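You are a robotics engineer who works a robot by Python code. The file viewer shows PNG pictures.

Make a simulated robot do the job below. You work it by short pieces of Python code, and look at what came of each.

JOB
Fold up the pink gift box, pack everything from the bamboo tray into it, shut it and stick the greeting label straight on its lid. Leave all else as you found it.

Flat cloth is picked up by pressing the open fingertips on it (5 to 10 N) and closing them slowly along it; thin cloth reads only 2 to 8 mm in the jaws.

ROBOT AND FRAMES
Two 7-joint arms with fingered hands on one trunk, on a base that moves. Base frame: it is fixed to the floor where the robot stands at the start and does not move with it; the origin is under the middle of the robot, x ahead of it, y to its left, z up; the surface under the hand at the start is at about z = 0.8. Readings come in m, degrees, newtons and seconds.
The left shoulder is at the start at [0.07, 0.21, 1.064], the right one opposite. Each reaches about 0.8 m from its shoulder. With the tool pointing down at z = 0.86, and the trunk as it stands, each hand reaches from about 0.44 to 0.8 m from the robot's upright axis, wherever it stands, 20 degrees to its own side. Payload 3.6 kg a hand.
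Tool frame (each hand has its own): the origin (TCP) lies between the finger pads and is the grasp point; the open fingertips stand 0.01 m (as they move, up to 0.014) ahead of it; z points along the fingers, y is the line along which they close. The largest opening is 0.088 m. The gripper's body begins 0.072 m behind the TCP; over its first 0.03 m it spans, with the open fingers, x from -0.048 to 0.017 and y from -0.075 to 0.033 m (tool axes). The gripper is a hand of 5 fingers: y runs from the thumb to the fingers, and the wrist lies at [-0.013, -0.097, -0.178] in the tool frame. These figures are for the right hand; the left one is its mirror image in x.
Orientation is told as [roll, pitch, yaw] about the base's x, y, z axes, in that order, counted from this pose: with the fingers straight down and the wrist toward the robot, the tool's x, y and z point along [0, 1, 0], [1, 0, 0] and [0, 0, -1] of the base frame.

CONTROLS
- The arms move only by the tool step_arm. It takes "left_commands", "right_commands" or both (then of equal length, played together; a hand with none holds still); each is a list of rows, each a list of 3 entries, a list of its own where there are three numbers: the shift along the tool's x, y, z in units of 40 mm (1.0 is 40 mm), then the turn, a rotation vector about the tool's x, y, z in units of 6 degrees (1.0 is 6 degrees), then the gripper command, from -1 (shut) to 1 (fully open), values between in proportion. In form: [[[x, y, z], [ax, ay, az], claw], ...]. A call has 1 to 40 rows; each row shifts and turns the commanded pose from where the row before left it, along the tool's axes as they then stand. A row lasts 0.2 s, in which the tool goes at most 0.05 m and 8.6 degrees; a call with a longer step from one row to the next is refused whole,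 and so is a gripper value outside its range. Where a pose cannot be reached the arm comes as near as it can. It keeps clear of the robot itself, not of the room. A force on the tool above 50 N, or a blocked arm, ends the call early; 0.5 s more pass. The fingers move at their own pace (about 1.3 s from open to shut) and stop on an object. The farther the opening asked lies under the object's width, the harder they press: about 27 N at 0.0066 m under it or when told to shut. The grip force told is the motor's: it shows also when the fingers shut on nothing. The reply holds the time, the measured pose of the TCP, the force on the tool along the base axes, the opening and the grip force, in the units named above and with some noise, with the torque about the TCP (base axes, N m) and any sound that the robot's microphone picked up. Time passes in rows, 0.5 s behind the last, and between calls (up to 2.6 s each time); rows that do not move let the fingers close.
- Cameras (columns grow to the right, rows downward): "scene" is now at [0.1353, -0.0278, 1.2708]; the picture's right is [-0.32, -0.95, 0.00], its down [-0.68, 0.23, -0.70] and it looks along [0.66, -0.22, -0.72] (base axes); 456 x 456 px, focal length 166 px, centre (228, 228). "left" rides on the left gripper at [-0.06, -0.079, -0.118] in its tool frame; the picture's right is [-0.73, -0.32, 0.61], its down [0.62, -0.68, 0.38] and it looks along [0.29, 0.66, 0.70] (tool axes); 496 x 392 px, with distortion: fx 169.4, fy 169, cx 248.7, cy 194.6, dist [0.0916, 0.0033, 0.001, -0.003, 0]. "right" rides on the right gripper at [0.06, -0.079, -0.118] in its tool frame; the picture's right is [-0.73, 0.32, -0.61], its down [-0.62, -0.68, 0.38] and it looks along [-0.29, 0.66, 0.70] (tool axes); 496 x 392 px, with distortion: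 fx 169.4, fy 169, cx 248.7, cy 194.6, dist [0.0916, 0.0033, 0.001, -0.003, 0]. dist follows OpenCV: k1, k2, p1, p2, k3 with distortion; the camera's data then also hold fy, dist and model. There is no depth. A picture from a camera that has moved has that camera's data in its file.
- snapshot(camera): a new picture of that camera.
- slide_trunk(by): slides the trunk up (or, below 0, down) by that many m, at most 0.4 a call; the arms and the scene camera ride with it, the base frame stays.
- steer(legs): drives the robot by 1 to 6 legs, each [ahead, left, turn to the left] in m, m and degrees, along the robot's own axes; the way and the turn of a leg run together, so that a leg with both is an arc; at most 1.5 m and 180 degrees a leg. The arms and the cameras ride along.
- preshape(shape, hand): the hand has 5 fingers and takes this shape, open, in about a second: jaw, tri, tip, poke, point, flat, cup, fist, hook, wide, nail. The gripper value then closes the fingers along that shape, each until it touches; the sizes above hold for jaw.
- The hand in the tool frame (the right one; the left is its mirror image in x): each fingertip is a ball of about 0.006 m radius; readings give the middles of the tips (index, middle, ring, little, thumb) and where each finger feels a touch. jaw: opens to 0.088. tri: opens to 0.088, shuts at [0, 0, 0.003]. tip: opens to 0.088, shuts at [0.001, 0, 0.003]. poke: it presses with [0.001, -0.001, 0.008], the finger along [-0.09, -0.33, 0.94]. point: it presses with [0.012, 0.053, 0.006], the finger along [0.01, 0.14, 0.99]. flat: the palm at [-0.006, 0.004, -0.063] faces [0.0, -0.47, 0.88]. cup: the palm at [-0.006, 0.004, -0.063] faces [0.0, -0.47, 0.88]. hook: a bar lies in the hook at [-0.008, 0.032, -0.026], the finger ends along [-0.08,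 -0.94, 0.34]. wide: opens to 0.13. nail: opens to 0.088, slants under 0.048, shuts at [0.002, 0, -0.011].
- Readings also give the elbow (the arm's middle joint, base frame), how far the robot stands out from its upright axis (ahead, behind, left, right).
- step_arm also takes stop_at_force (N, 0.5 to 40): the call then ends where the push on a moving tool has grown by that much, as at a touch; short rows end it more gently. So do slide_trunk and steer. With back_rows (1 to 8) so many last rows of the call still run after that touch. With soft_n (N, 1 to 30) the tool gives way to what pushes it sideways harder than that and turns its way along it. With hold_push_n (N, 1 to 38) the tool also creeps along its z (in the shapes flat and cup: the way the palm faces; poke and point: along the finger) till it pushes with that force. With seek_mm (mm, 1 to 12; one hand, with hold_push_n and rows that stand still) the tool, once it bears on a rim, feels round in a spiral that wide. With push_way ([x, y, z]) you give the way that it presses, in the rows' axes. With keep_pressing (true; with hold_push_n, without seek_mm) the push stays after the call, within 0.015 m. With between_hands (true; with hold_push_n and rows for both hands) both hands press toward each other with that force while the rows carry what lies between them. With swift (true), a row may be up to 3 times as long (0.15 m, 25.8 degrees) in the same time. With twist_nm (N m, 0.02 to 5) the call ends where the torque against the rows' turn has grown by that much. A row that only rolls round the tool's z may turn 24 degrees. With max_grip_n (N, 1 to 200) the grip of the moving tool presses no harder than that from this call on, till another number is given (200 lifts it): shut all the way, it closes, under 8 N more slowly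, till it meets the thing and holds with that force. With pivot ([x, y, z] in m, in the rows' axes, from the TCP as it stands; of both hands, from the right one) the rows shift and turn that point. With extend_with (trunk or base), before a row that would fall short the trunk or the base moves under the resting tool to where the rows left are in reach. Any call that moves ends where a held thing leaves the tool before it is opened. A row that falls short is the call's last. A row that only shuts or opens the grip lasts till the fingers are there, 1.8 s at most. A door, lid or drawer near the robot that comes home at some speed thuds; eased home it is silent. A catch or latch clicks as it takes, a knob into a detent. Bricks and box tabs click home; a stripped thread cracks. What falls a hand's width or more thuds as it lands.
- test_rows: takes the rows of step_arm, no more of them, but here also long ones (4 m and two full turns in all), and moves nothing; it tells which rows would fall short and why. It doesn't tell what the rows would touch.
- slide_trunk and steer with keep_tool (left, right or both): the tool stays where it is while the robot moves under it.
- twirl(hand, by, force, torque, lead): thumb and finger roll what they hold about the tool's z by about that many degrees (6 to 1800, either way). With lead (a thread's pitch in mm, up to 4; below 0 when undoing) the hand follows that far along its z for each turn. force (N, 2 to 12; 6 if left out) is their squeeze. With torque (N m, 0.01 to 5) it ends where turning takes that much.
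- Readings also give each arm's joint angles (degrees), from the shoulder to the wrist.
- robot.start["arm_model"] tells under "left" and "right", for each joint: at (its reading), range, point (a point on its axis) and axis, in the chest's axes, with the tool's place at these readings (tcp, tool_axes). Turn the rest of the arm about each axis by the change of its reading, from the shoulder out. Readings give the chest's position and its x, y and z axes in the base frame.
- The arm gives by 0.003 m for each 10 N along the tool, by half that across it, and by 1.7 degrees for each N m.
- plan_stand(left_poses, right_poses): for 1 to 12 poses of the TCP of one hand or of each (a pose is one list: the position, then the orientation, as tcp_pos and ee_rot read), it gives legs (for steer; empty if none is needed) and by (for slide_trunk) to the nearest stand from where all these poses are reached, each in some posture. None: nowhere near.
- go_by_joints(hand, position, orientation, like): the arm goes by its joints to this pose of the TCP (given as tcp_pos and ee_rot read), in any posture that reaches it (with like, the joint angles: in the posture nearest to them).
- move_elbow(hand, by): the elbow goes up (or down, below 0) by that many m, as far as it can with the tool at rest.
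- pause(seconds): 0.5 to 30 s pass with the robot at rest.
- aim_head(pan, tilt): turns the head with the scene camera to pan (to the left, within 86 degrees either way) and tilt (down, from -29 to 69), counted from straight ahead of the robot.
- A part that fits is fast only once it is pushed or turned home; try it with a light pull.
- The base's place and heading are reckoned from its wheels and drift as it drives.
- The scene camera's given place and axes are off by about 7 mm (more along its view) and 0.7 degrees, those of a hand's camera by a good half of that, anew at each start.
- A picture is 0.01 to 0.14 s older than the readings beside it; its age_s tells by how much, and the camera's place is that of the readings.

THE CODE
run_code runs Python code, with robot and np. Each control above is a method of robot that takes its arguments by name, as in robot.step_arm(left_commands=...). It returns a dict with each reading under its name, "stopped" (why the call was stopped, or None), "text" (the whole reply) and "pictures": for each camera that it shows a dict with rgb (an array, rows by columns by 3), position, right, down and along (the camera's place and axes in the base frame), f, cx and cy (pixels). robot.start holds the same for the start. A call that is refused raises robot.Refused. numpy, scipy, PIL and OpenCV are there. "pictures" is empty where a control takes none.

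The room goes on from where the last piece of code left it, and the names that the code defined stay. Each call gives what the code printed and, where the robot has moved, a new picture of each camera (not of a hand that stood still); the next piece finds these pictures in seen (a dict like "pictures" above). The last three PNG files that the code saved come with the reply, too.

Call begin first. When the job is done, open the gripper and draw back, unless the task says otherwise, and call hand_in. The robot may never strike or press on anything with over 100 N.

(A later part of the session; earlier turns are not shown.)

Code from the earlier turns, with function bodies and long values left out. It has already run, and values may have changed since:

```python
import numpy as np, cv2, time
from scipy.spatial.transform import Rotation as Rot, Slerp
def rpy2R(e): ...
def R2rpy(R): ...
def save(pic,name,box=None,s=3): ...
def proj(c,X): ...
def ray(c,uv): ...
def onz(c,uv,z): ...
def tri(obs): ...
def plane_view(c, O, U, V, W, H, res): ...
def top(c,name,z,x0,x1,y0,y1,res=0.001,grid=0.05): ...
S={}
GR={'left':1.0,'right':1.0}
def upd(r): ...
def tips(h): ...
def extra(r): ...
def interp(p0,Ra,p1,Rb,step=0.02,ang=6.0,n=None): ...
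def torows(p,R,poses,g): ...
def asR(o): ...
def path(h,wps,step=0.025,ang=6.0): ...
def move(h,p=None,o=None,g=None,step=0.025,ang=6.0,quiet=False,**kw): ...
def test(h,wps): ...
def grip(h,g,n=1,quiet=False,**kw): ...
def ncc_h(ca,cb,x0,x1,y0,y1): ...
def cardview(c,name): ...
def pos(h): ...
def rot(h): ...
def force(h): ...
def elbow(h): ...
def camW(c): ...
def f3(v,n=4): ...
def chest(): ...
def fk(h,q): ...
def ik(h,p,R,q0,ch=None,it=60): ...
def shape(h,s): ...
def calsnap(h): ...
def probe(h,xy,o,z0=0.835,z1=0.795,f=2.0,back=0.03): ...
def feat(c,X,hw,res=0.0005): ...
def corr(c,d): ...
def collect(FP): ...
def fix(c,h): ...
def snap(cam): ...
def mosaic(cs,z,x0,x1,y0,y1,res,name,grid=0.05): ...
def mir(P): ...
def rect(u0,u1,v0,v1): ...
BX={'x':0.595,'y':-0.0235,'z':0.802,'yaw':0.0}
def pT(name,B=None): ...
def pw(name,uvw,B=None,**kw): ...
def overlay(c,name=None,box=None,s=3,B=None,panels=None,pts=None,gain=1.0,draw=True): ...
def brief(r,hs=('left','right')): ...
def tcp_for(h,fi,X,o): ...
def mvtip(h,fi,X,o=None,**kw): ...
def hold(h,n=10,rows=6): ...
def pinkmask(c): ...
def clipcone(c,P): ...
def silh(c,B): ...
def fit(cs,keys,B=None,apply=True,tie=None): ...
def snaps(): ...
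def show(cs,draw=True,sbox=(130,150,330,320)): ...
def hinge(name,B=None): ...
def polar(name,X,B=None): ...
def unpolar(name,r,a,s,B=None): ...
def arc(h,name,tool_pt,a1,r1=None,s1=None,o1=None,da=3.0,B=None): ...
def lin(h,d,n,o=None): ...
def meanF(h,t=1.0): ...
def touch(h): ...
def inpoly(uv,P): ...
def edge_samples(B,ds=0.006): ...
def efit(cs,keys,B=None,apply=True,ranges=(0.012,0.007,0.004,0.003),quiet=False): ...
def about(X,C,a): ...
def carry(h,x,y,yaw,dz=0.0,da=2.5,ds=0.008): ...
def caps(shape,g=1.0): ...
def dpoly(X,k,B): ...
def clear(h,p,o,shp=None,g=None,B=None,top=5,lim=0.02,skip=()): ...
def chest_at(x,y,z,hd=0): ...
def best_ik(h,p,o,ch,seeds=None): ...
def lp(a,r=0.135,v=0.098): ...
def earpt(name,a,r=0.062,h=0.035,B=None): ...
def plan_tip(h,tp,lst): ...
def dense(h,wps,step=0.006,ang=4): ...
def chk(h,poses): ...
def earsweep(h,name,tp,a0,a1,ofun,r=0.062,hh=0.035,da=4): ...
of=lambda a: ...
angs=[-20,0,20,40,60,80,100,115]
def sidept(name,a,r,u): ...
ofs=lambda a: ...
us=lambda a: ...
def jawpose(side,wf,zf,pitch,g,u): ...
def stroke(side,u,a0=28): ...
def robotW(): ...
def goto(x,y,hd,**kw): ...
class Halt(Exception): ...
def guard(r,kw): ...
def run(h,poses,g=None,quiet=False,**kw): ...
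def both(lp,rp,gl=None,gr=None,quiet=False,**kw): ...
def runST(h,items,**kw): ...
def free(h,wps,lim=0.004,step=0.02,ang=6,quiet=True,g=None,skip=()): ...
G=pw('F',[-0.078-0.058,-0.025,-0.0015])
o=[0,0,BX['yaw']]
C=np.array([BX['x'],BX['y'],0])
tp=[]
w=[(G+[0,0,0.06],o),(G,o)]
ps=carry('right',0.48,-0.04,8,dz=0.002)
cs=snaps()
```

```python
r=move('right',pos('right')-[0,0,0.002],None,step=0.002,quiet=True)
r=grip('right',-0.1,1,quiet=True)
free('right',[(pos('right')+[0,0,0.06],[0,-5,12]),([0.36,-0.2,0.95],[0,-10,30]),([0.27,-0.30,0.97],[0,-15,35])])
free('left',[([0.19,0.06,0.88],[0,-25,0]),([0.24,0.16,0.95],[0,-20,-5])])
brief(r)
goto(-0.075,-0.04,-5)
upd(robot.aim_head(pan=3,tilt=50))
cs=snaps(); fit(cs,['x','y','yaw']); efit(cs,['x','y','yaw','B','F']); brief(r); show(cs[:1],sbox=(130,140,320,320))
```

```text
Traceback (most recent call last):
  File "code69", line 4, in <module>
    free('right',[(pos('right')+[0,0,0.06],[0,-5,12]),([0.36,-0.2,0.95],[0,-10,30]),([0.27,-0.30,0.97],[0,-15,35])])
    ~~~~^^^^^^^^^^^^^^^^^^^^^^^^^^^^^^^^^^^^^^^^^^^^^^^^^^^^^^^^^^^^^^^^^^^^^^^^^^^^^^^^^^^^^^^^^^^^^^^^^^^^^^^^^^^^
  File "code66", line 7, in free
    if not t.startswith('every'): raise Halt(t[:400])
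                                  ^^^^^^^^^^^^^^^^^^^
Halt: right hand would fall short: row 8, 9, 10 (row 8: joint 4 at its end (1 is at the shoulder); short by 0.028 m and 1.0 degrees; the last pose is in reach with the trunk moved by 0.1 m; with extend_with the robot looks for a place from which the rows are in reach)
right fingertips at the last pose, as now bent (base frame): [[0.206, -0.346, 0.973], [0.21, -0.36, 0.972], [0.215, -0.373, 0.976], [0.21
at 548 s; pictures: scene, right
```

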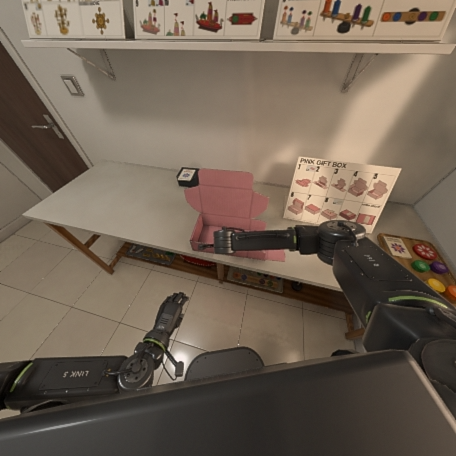

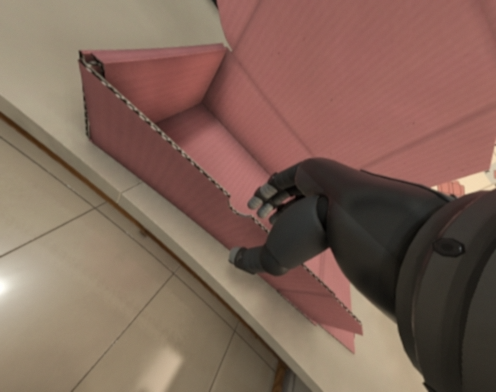

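```python
free('right',[(pos('right')+[0,0,0.06],[0,-5,12]),([0.39,-0.2,0.95],[0,-10,30]),([0.38,-0.32,0.96],[0,-12,40])])
free('left',[([0.19,0.06,0.88],[0,-25,0]),([0.24,0.16,0.95],[0,-20,-5])])
brief(r)
goto(-0.075,-0.04,-5)
upd(robot.aim_head(pan=3,tilt=50))
cs=snaps(); fit(cs,['x','y','yaw']); efit(cs,['x','y','yaw','B','F']); brief(r); show(cs[:1],sbox=(130,140,320,320))
```

```text
L p [0.2392, 0.16, 0.9482] r [-0.2, -20.1, -5.1] F [-0.5, -0.0, 1.0] gap 0.0392 q [62, 80, -96, 131, 4, -30, 74] el [-0.14, 0.32, 1.2]
R p [0.3799, -0.3203, 0.9625] r [-0.2, -12.2, 40.2] F [0.5, -0.6, -0.9] gap 0.0401 q [84, 91, -114, 136, 24, -32, 59] el [0.16, -0.66, 1.23]
   >> ['left_mean force: [0.01, -0.07, -0.02]', 'right_mean force: [0.11, 0.03, 0.1]']
robot [-0.07, -0.039, -4.2] None chest [-0.068, -0.037, 1.241]
fit {'x': 0.4812, 'y': -0.0428, 'yaw': 3.9} 11393 -> 10706
efit x=0.4821 y=-0.0430 yaw=3.5(0.0) B=85.4(0.1) F=87.5(0.2) n 1155 med 0.47
L p [0.3917, 0.1504, 0.9485] r [-0.3, -20.1, -29.7] F [0.2, 0.5, -1.1] gap 0.0392 q [62, 80, -96, 131, 3, -30, 75] el [0.11, 0.46, 1.2]
R p [0.3194, -0.3445, 0.9609] r [-0.1, -12.1, 15.4] F [-0.2, 1.4, -0.3] gap 0.0401 q [84, 91, -114, 135, 24, -32, 59] el [-0.02, -0.56, 1.23]
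   >> ['left_mean force: [0.01, -0.07, -0.02]', 'right_mean force: [0.11, 0.03, 0.1]']
at 558 s; pictures: scene, right, left, s.png
```

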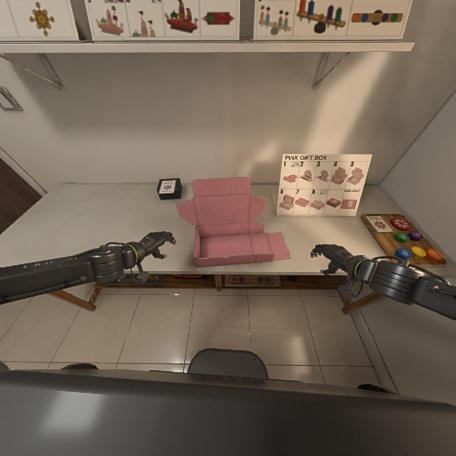

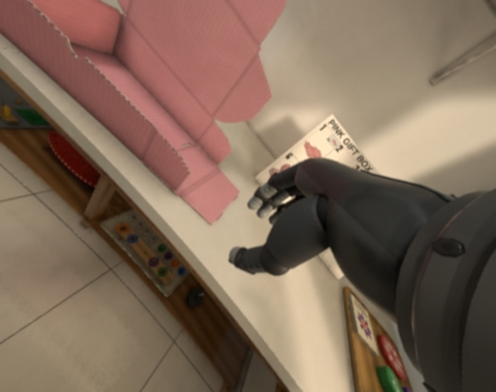

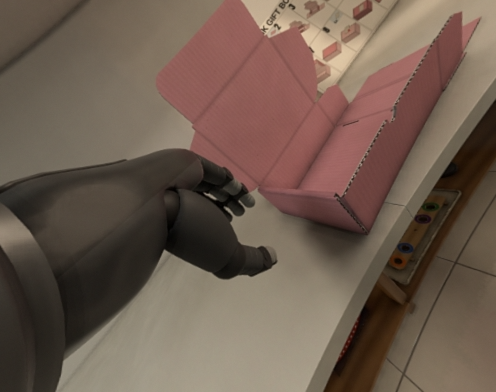

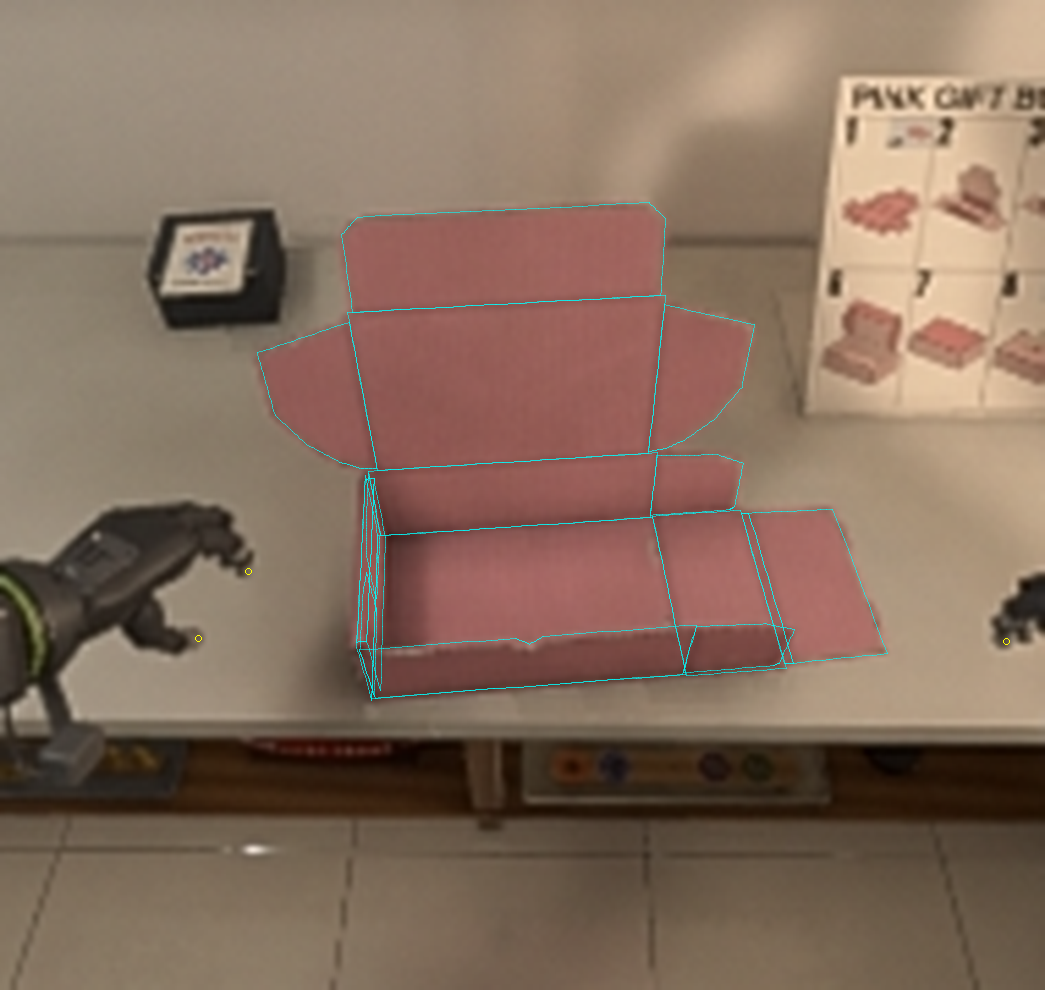

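```python
G=pw('F',[-0.078-0.058,0.03,-0.0015]); o=[0,-3,BX['yaw']-4]
w=[([0.39,0.08,0.94],[0,-10,-15]),(G+[0,0,0.055],o),(G,o)]
free('left',w,step=0.015)
r=grip('left',-1,2,max_grip_n=22)
cs=snaps(); efit(cs,['x','y','yaw','F'])
ps=carry('left',0.475,-0.04,-80,dz=0.002); chk('left',ps)
```

```text
L p [0.3981, -0.0192, 0.8598] r [0.1, -3.0, -0.5] F [-0.3, -0.2, 0.9] gap 0.0002 q [81, 24, -121, 112, 26, -74, 116] el [0.31, 0.25, 1.18]
   >> ['left_mean force: [-0.14, -0.06, 0.06]', 'left_touch: [[-0.0048, 0.0022, 0.0036], [0.0083, 0.0003, 0.0025], [0.0222, -0.0027, 0.0002], -, [-0.0005, -0.002, 0.0025]]', 'right_mean force: [-0.03, -0.1, 0.13]']
efit x=0.4855 y=-0.0385 yaw=6.9(0.1) F=86.5(0.3) n 817 med 0.29
every row is in reach
at 565 s; pictures: scene, left
```

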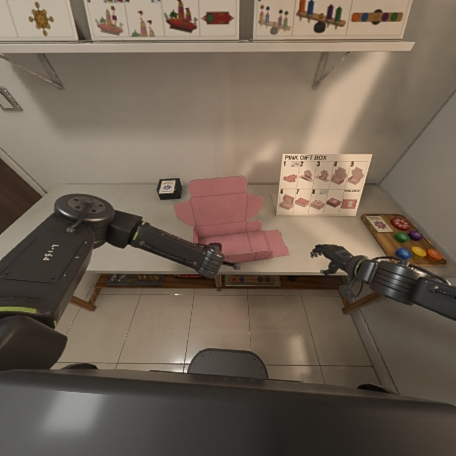

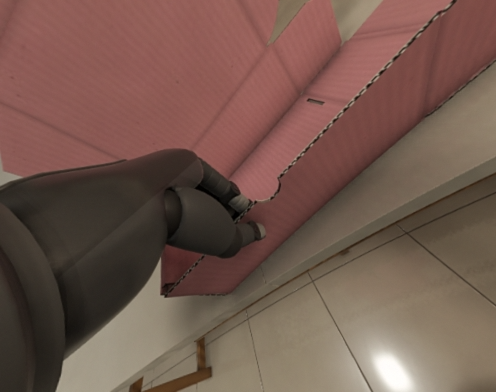

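```python
r=run('left',ps)
BX.update(x=0.478,y=-0.04,yaw=-74)
cs=snaps(); fit(cs,['x','y','yaw']); efit(cs,['x','y','yaw','B','F']); show(cs[:1],sbox=(130,140,320,340))
```

```text
L p [0.4892, 0.0489, 0.8635] r [-0.1, -2.8, -87.3] F [-0.6, 0.2, -0.5] gap 0.0002 q [93, 27, -140, 72, -5, 33, 81] el [0.31, 0.27, 1.23]
   >> ['left_touch: [[-0.0063, 0.0018, 0.0041], [0.006, -0.0006, 0.002], [0.0219, -0.0038, 0.0002], -, [0.0015, -0.0024, 0.0012]]']
fit {'x': 0.4865, 'y': -0.039, 'yaw': -74.2} 12901 -> 11272
efit x=0.4839 y=-0.0369 yaw=-73.8(0.0) B=84.6(0.1) F=90.3(0.3) n 771 med 0.54
at 572 s; pictures: scene, left, s.png
```

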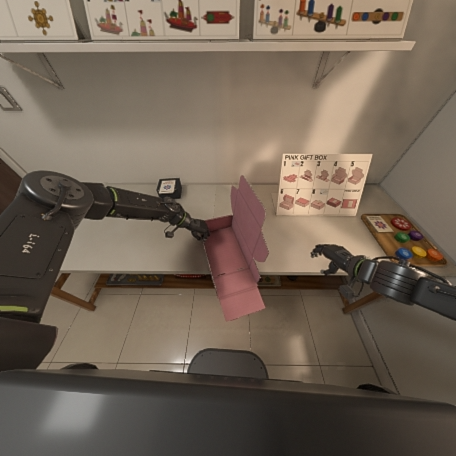

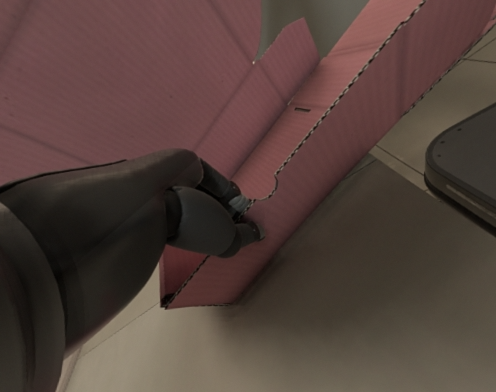

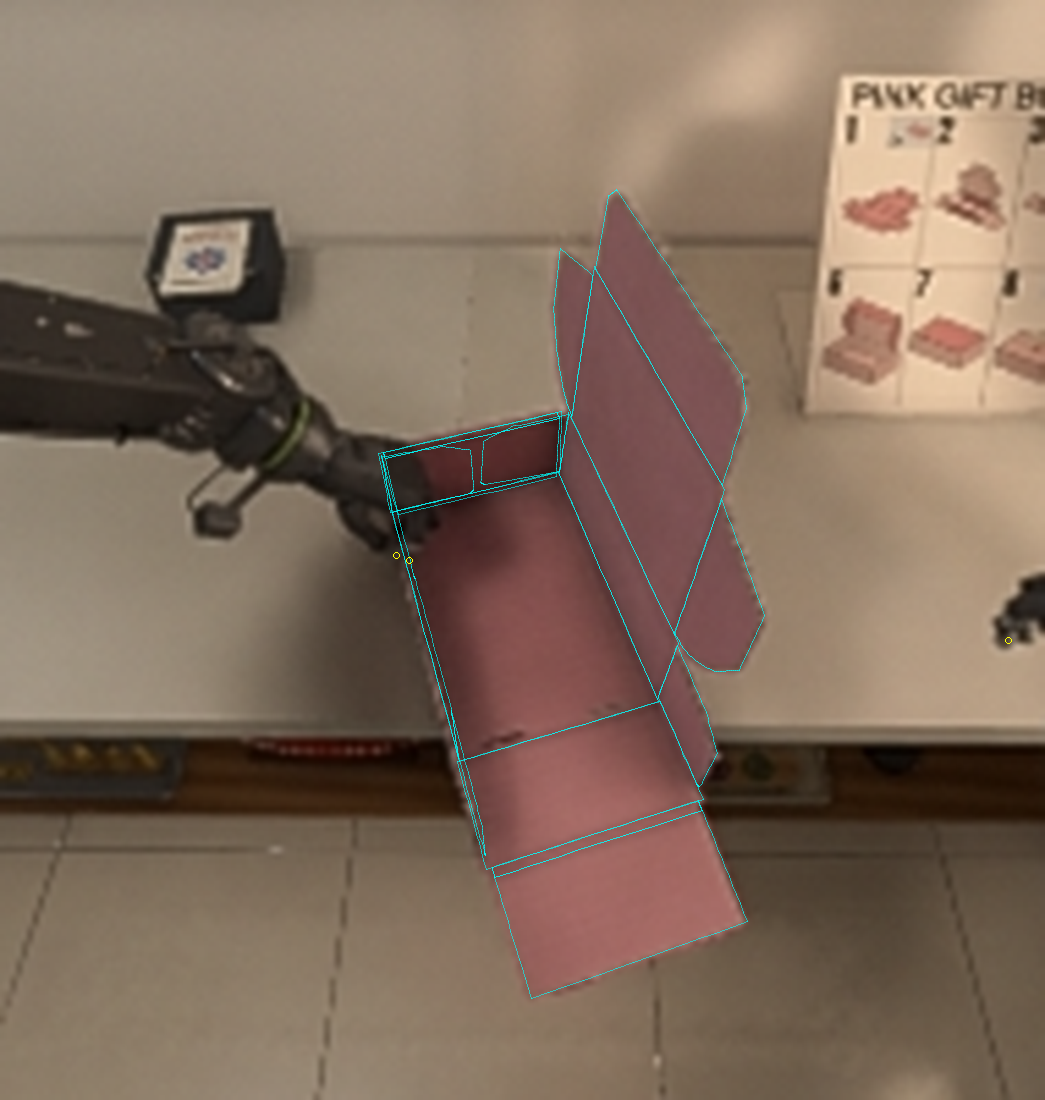

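```python
r=move('left',pos('left')-[0,0,0.002],[0,-3,-78],step=0.002,ang=3,quiet=True)
r=grip('left',-0.1,1,quiet=True)
free('left',[(pos('left')+[0,0,0.065],None),([0.49,0.06,0.95],[0,0,-60])])
shape('left','poke'); shape('right','point'); ptR=np.array(S['right_fingertips'][0]); print(ptR)
cs=snaps(); efit(cs,['x','y','yaw','B','F'])
IY=BX['yaw']+90
oH=[0,0,IY-75]; pH=tcp_for('left',0,pw('base',[-0.003,0.052,0.025]),oH)
free('left',[(pH+[0,0,0.09],oH),(pH,oH)],step=0.015); hold('left',11)
cs=snaps(); efit(cs,['x','y','yaw','B','F'])
ofR=lambda a:[0,-22,IY+30-40*(a+20)/130]
of2R=lambda a:[0,-22,IY+2+3*(a+20)/135]
for nm,f,hh in (('eBR',ofR,0.035),('eFR',of2R,0.045)):
    W1=plan_tip('right',ptR,[(earpt(nm,a,0.062,hh),f(a)) for a in angs])
    print([clear('right',p,o,B={nm:max(0,a+8)},top=2,lim=0.01) for a,(p,o) in zip(angs,W1)]); chk('right',path('right',W1,0.03,10))
```

```text
[ 0.0122  0.056  -0.0018]
efit x=0.4876 y=-0.0371 yaw=-71.3(0.0) B=85.8(0.1) F=88.9(0.2) n 888 med 0.6
L p [0.5393, -0.018, 0.8126] r [0.1, -0.1, -56.2] F [-3.1, -0.7, 11.4] gap 0.0003 q [83, 14, -136, 60, -28, 12, 131] el [0.32, 0.2, 1.18]
   >> ['left_mean force: [-1.88, 0.03, 9.46]', 'left_still pressing with: 11', 'left_touch: [[-0.0052, 0.0005, 0.0076], -, -, -, -]', 'right_mean force: [-0.02, -0.1, 0.0]']
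efit x=0.4875 y=-0.0369 yaw=-71.3(0.0) B=85.9(0.1) F=88.2(0.4) n 657 med 0.51
[[], [(1, 'f0_1', 'eBR')], [(2, 'f0_1', 'eBR')], [(1, 'f0_1', 'eBR')], [(1, 'f0_1', 'eBR')], [(1, 'f0_1', 'eBR')], [(0, 'f0_1', 'eBR')], [(0, 'f0_1', 'eBR')]]
every row is in reach
[[(8, 'f0_1', 'eFR')], [(-3, 'f0_1', 'eFR')], [(-2, 'f0_1', 'eFR')], [(-1, 'f0_1', 'eFR')], [(0, 'f0_1', 'eFR')], [(1, 'f0_1', 'eFR')], [(1, 'f0_1', 'eFR')], [(1, 'f0_1', 'eFR')]]
every row is in reach
at 588 s; pictures: scene, right, left
```

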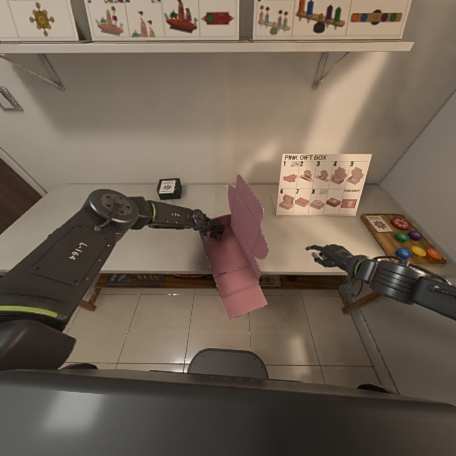

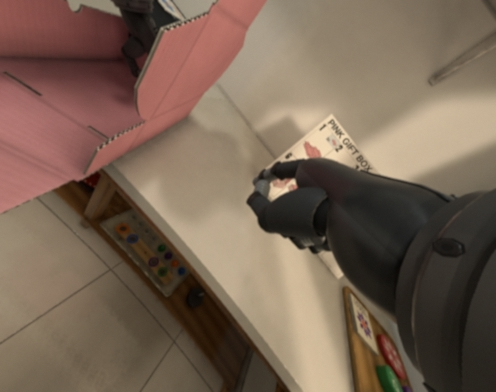

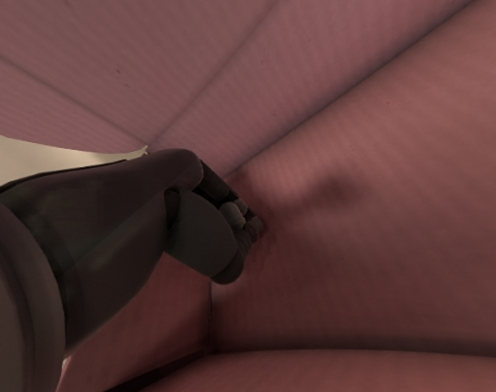

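```python
W1=plan_tip('right',ptR,[(earpt('eBR',-20),ofR(-20))]); ud=pT('base')[0][:,0]
free('right',[(W1[0][0]+ud*0.035+[0,0,0.02],W1[0][1]),W1[0]])
r=run('right',earsweep('right','eBR',ptR,-20,114,ofR),quiet=True); print(f3(polar('eBR',tips('right')[0]),3),f3(meanF('right'),2),touch('right'))
r=run('right',earsweep('right','eBR',ptR,114,55,ofR),quiet=True)
BX.update(eBR=86); cs=snaps(); efit(cs,['x','y','yaw','B','eBR','F']); show(cs[::2],sbox=(150,160,310,330))
```

```text
[0.061, 114.213, -0.106] [-0.75, -0.13, -0.08] ['right_touch: [[0.0092, 0.0591, 0.0047], -, -, -, -]']
efit x=0.4934 y=-0.0411 yaw=-72.3(0.1) B=85.7(0.1) eBR=82.9(1.9) F=87.1(0.4) n 773 med 0.46
at 604 s; pictures: scene, right, s.png, r.png
```

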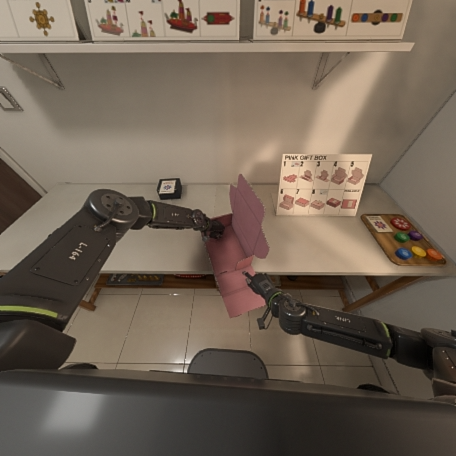

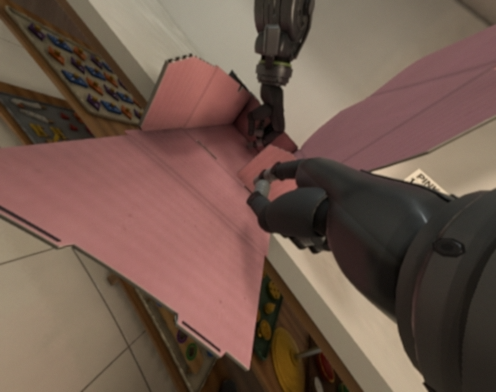

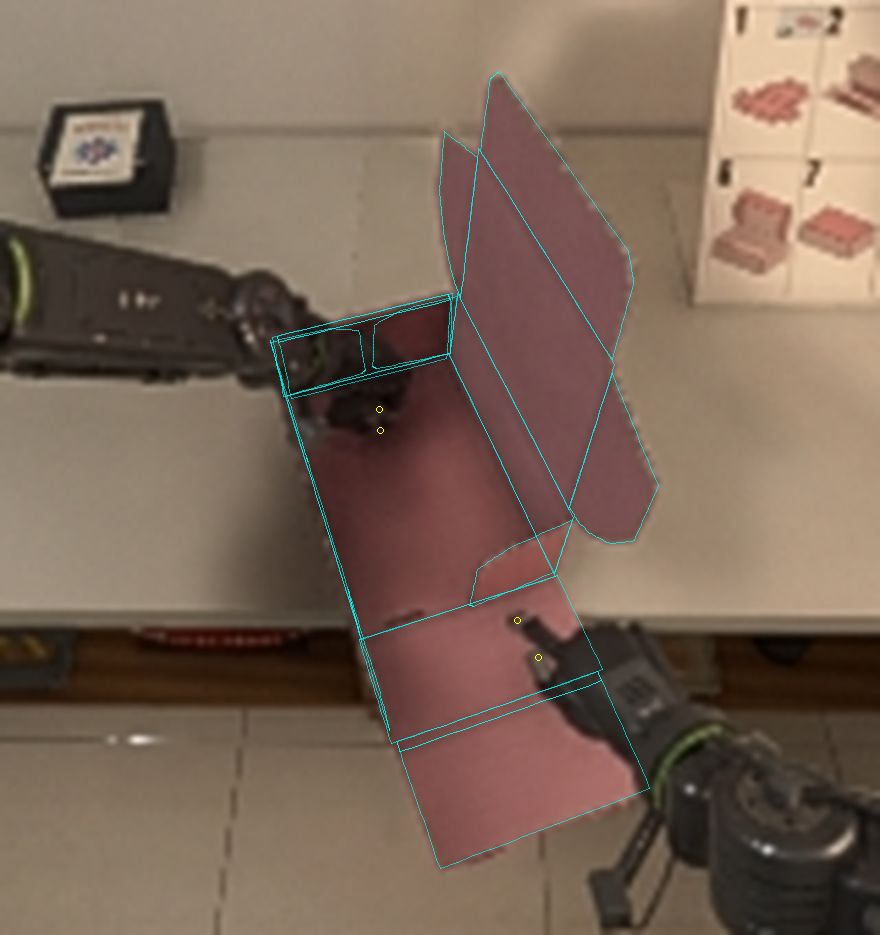

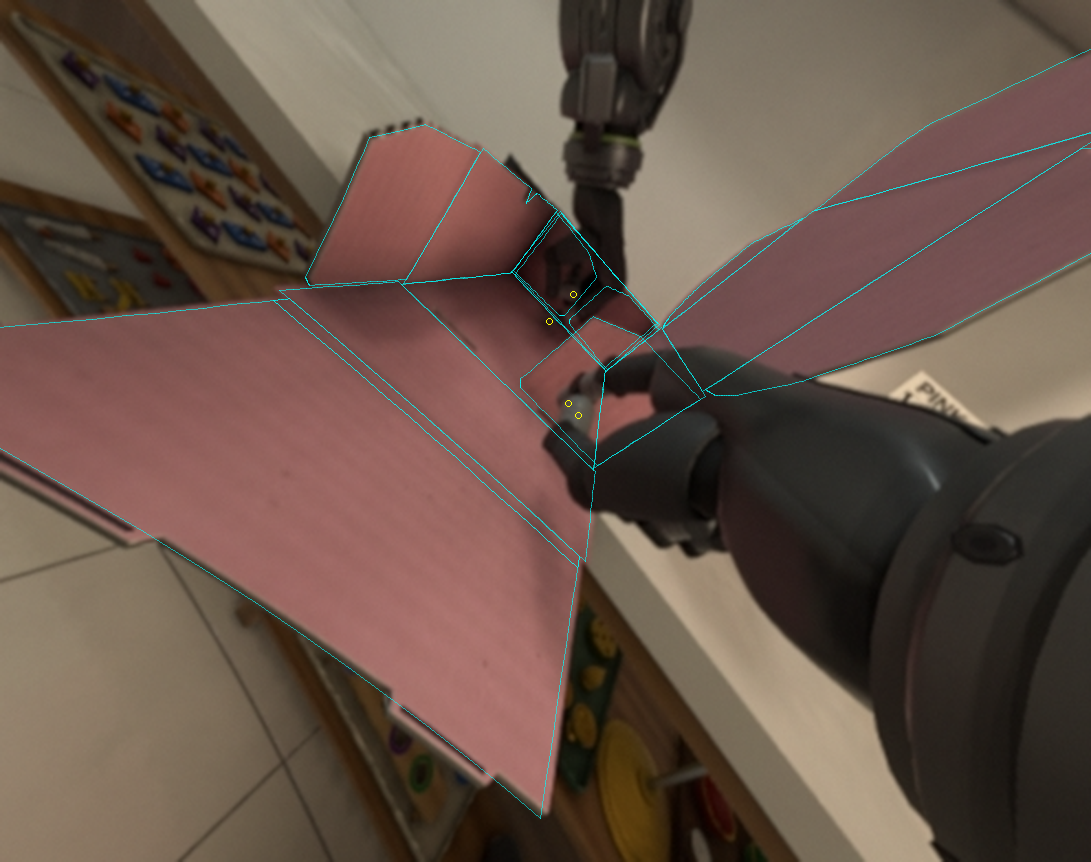

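```python
W0=plan_tip('right',ptR,[(pw('base',[0.0,-0.225,0.05]),[0,-22,IY]),(pw('base',[-0.104,-0.225,0.045]),of2R(-20)),(earpt('eFR',-20,0.063,0.045),of2R(-20))])
free('right',W0,step=0.012,lim=0.003)
r=run('right',earsweep('right','eFR',ptR,-20,60,of2R,0.063,0.045),quiet=True); print(f3(polar('eFR',tips('right')[0]),3),f3(meanF('right'),2),touch('right'))
r=run('right',earsweep('right','eFR',ptR,60,113,of2R,0.058,0.048),quiet=True); print(f3(polar('eFR',tips('right')[0]),3),f3(meanF('right'),2),touch('right'))
r=run('right',earsweep('right','eFR',ptR,113,55,of2R,0.058,0.048),quiet=True)
BX.update(eFR=86)
free('right',plan_tip('right',ptR,[(pw('base',[0.03,-0.235,0.085]),[0,-20,IY+15])]))
cs=snaps(); efit(cs,['x','y','yaw','B','eBR','F','eFR']); show(cs[::2],sbox=(150,160,310,330))
```

```text
[0.066, 58.344, 0.116] [-0.84, -0.16, -0.48] ['right_touch: [[0.0092, 0.0591, 0.0039], -, -, -, -]']
[0.057, 110.371, 0.121] [-0.73, -0.67, -0.16] ['right_touch: [[0.0155, 0.0564, 0.0043], -, -, -, -]']
efit x=0.4925 y=-0.0407 yaw=-73.1(0.1) B=85.6(0.1) eBR=81.7(1.8) F=87.1(0.4) eFR=85.1(1.6) n 820 med 0.51
at 625 s; pictures: scene, right, left, s.png, r.png
```

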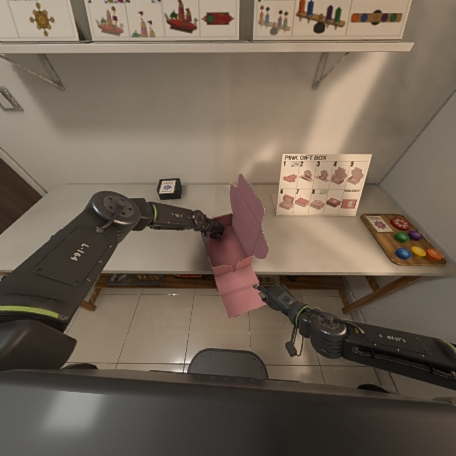

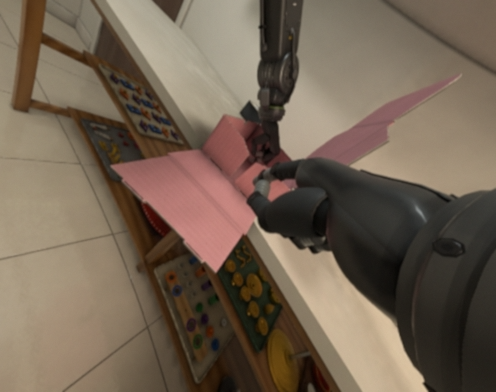

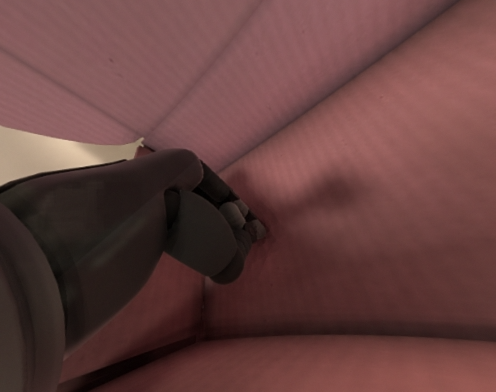

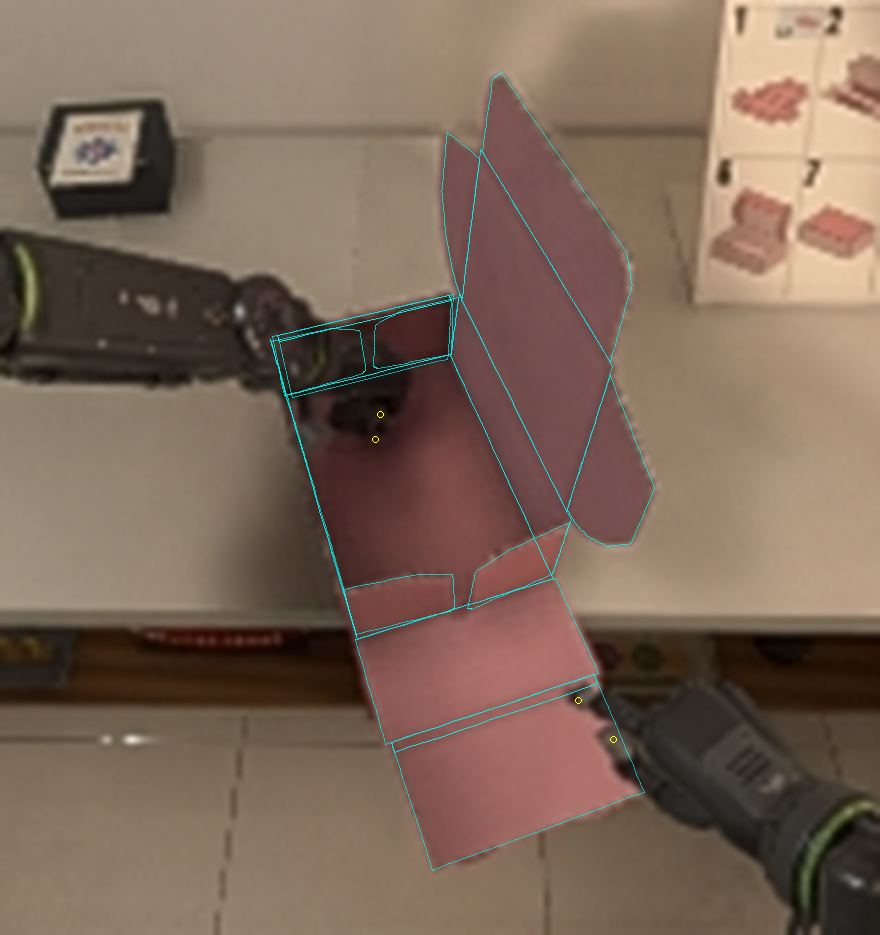

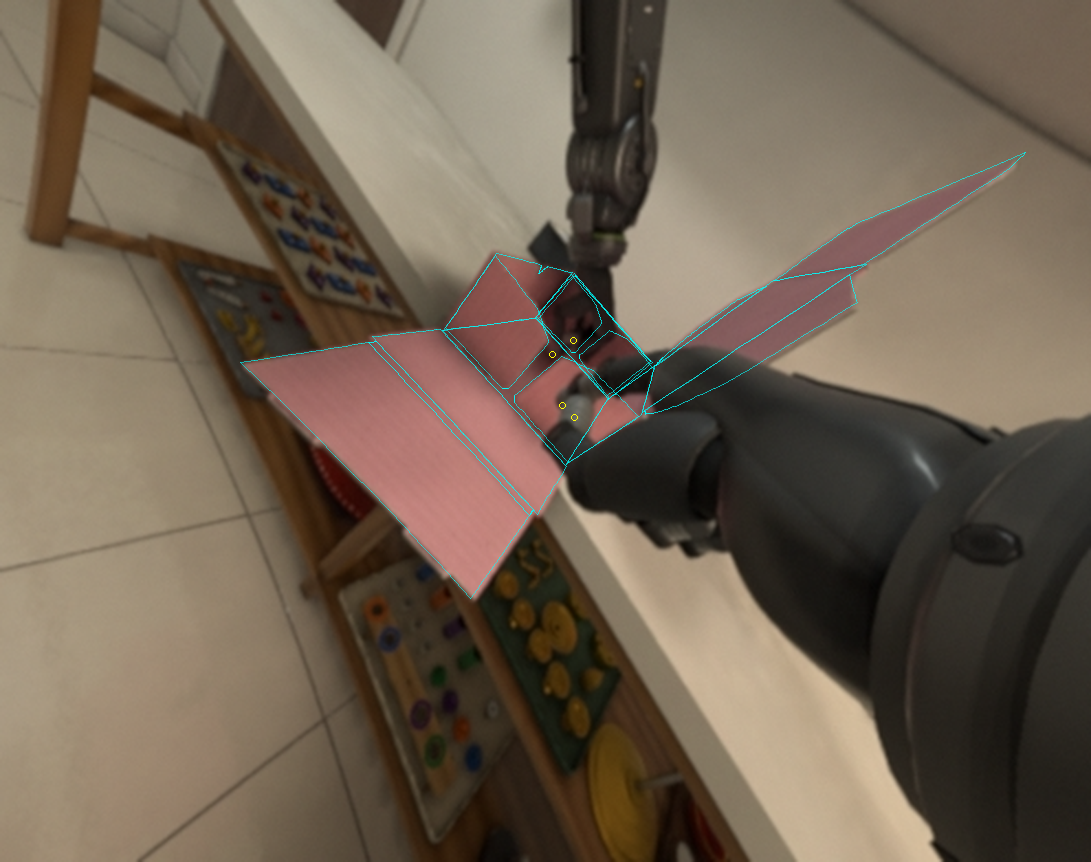

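```python
brief(r); print(S['left_fingertips'][0])
IY=BX['yaw']+90; BX.update(eBR=84,eFR=86)
ofsR=lambda a:[0,-58+20*max(a,0)/70,IY+35-20*max(a,0)/70]
lst=[(pw('base',[0.15,-0.27,0.06]),[0,-35,IY+30]),(pw('base',[0.15,-0.27,-0.04]),ofsR(0)),(sidept('sR',-16,0.14,us(0)),ofsR(0))]
W0=plan_tip('right',ptR,lst); AA=np.arange(-13,81,3.); W1=plan_tip('right',ptR,[(sidept('sR',a,0.138,us(min(a,70))),ofsR(min(a,70))) for a in AA])
print([clear('right',p,o,top=1,B=dict(sR=max(0,a+5))) for a,(p,o) in list(zip(AA,W1))[::4]])
chk('right',path('right',W0,0.03,10)+W1[::3])
free('right',W0)
r=run('right',W1[:16],quiet=True); print(f3(polar('sR',tips('right')[0]),3),f3(meanF('right'),2),touch('right'))
r=run('right',W1[16:],quiet=True); print(f3(polar('sR',tips('right')[0]),3),f3(meanF('right'),2),touch('right'))
r=run('right',arc('right','sR',ptR,28,r1=0.15),quiet=True)
BX.update(sR=48); cs=snaps(); fit(cs,['sR']); efit(cs,['x','y','yaw','B','F','sR']); show(cs[::2],sbox=(150,160,310,330))
```

```text
L p [0.5386, -0.0173, 0.8068] r [0.1, 0.2, -56.2] F [-1.5, -1.3, 10.2] gap 0.0003 q [82, 14, -136, 59, -28, 12, 130] el [0.31, 0.2, 1.18]
R p [0.2401, -0.181, 0.8664] r [0.3, -20.1, 33.3] F [-0.2, 0.1, -0.4] gap 0.0805 q [22, 68, -82, 137, -26, -38, 75] el [0.02, -0.53, 1.11]
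   >> ['left_still pressing with: 11', 'left_touch: [[-0.0057, -0.0097, 0.0036], -, -, -, -]']
[-0.004, -0.0089, -0.003]
[[(10, 'f0_0', 'iR')], [(-6, 'f0_0', 'iR')], [(-1, 'f0_0', 'iR')], [(3, 'f0_0', 'iR')], [(5, 'f0_1', 'iR')], [(4, 'f0_1', 'iR')], [(4, 'f0_1', 'iR')], [(4, 'f0_1', 'iR')]]
every row is in reach
[0.136, 31.028, -0.025] [-0.63, -0.46, -1.18] ['right_touch: [[0.0088, 0.0585, -0.0029], -, -, -, -]']
[0.137, 78.225, -0.005] [-0.74, -0.22, -0.23] ['right_touch: [[0.0085, 0.0582, 0.0039], -, -, -, -]']
fit {'sR': 50.2} 9471 -> 9434
efit x=0.4941 y=-0.0401 yaw=-73.2(0.1) B=85.5(0.1) F=87.3(0.5) sR=49.7(0.3) n 631 med 0.52
at 644 s; pictures: scene, right, s.png, r.png
```

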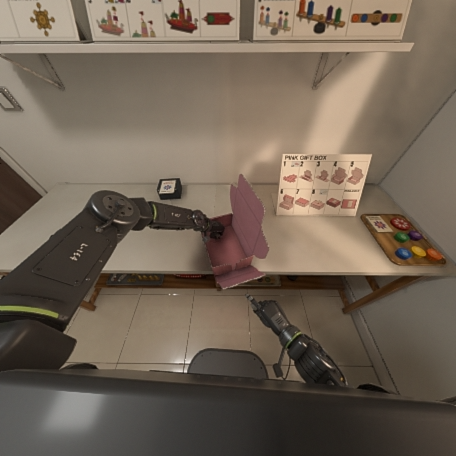

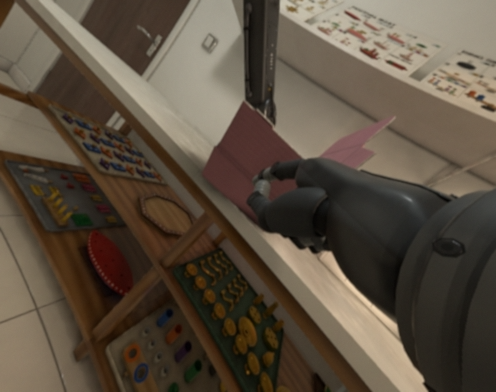

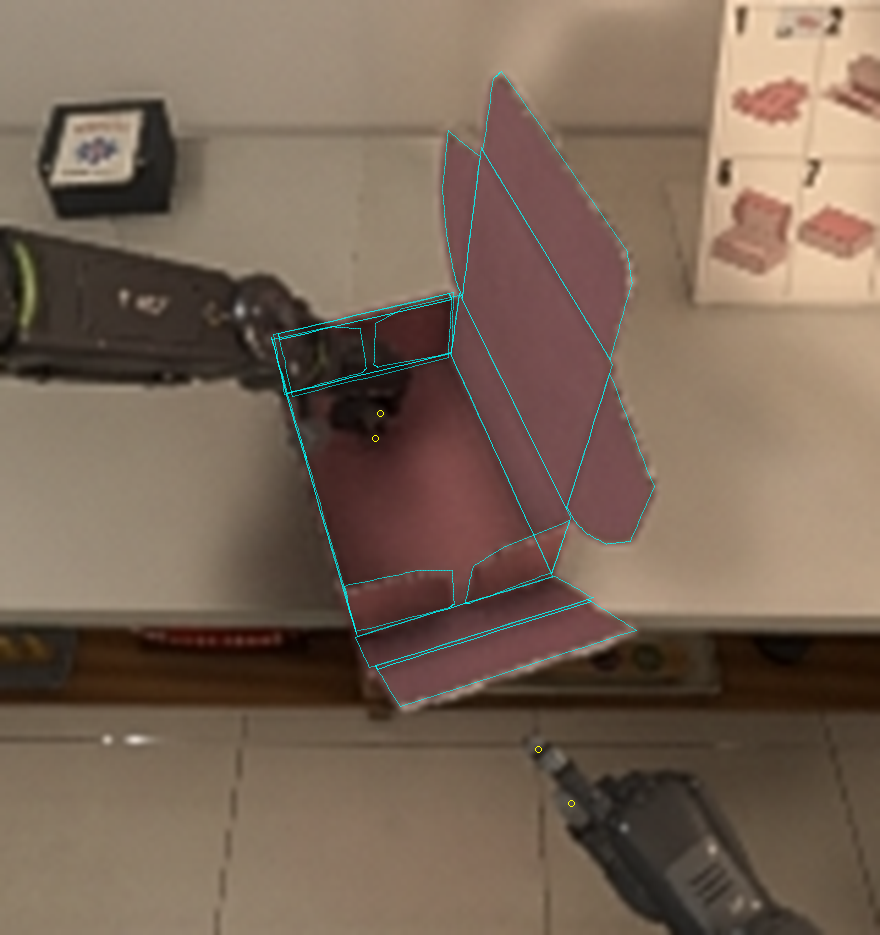

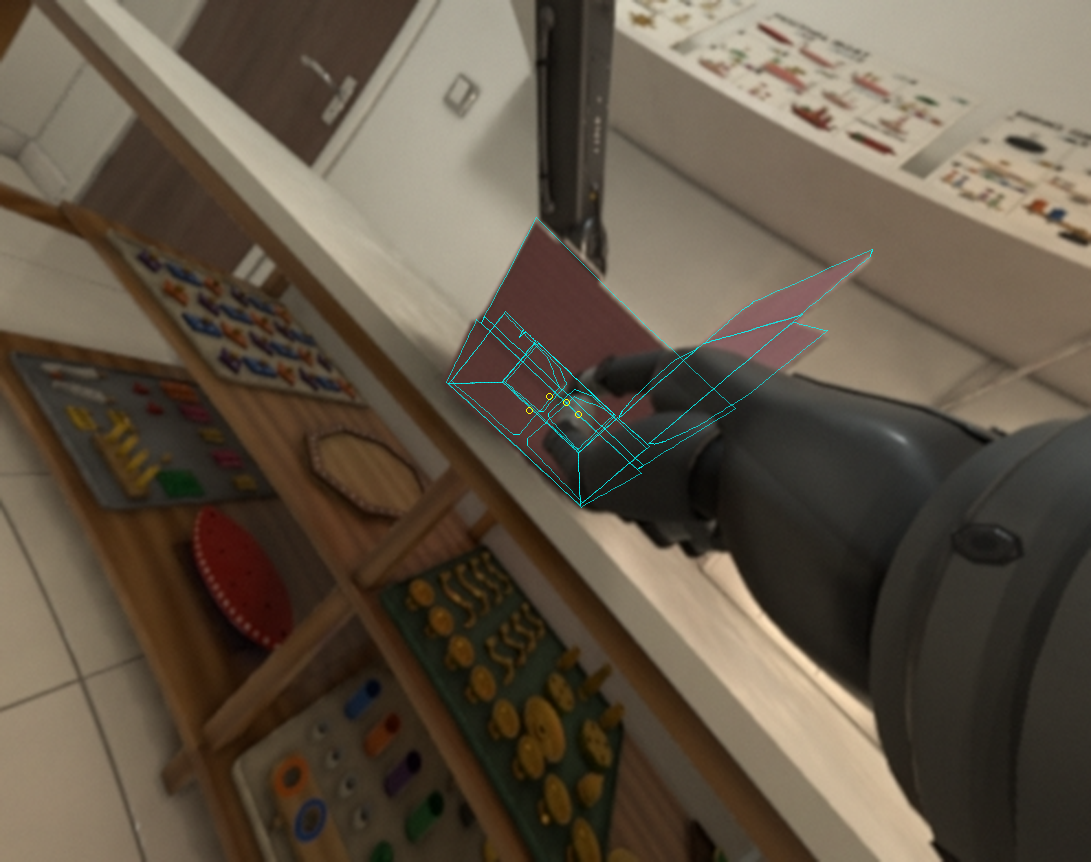

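```python
import inspect
cs=snaps()
print(BX)
print(pos('left'),pos('right'),robotW(),chest())
show(cs,draw=True)
```

```text
{'x': 0.494122441243243, 'y': -0.04013542171073788, 'z': 0.803, 'yaw': -73.17963881669753, 'F': 87.29964406955543, 'B': 85.51572358665928, 'lid': 0.5, 'tuck': 0, 'eFL': 90, 'eBL': 90, 'sL': 90.47806263862584, 'pL': 90, 'iL': 90, 'dL': 0, 'eFR': 86, 'eBR': 84, 'sR': 49.73977359836424, 'pR': 0.0, 'iR': 0.0, 'dR': 0, 'pitch': 0, 'roll': 0}
[ 0.53818112 -0.01678025  0.8086    ] [ 0.22076479 -0.15007557  0.8363    ] (np.float64(-0.06978639825339338), np.float64(-0.03899062219071109), -4.199999999999999) (array([-0.06909824, -0.03808154,  1.2399    ]), array([[ 9.97059873e-01,  7.64467765e-02,  1.03527618e-04],
       [-7.64467765e-02,  9.97059873e-01, -3.86370331e-04],
       [-1.00000000e-04,  4.00000000e-04,  1.00000000e+00]]))
at 644 s; pictures: s.png, l.png, r.png
```

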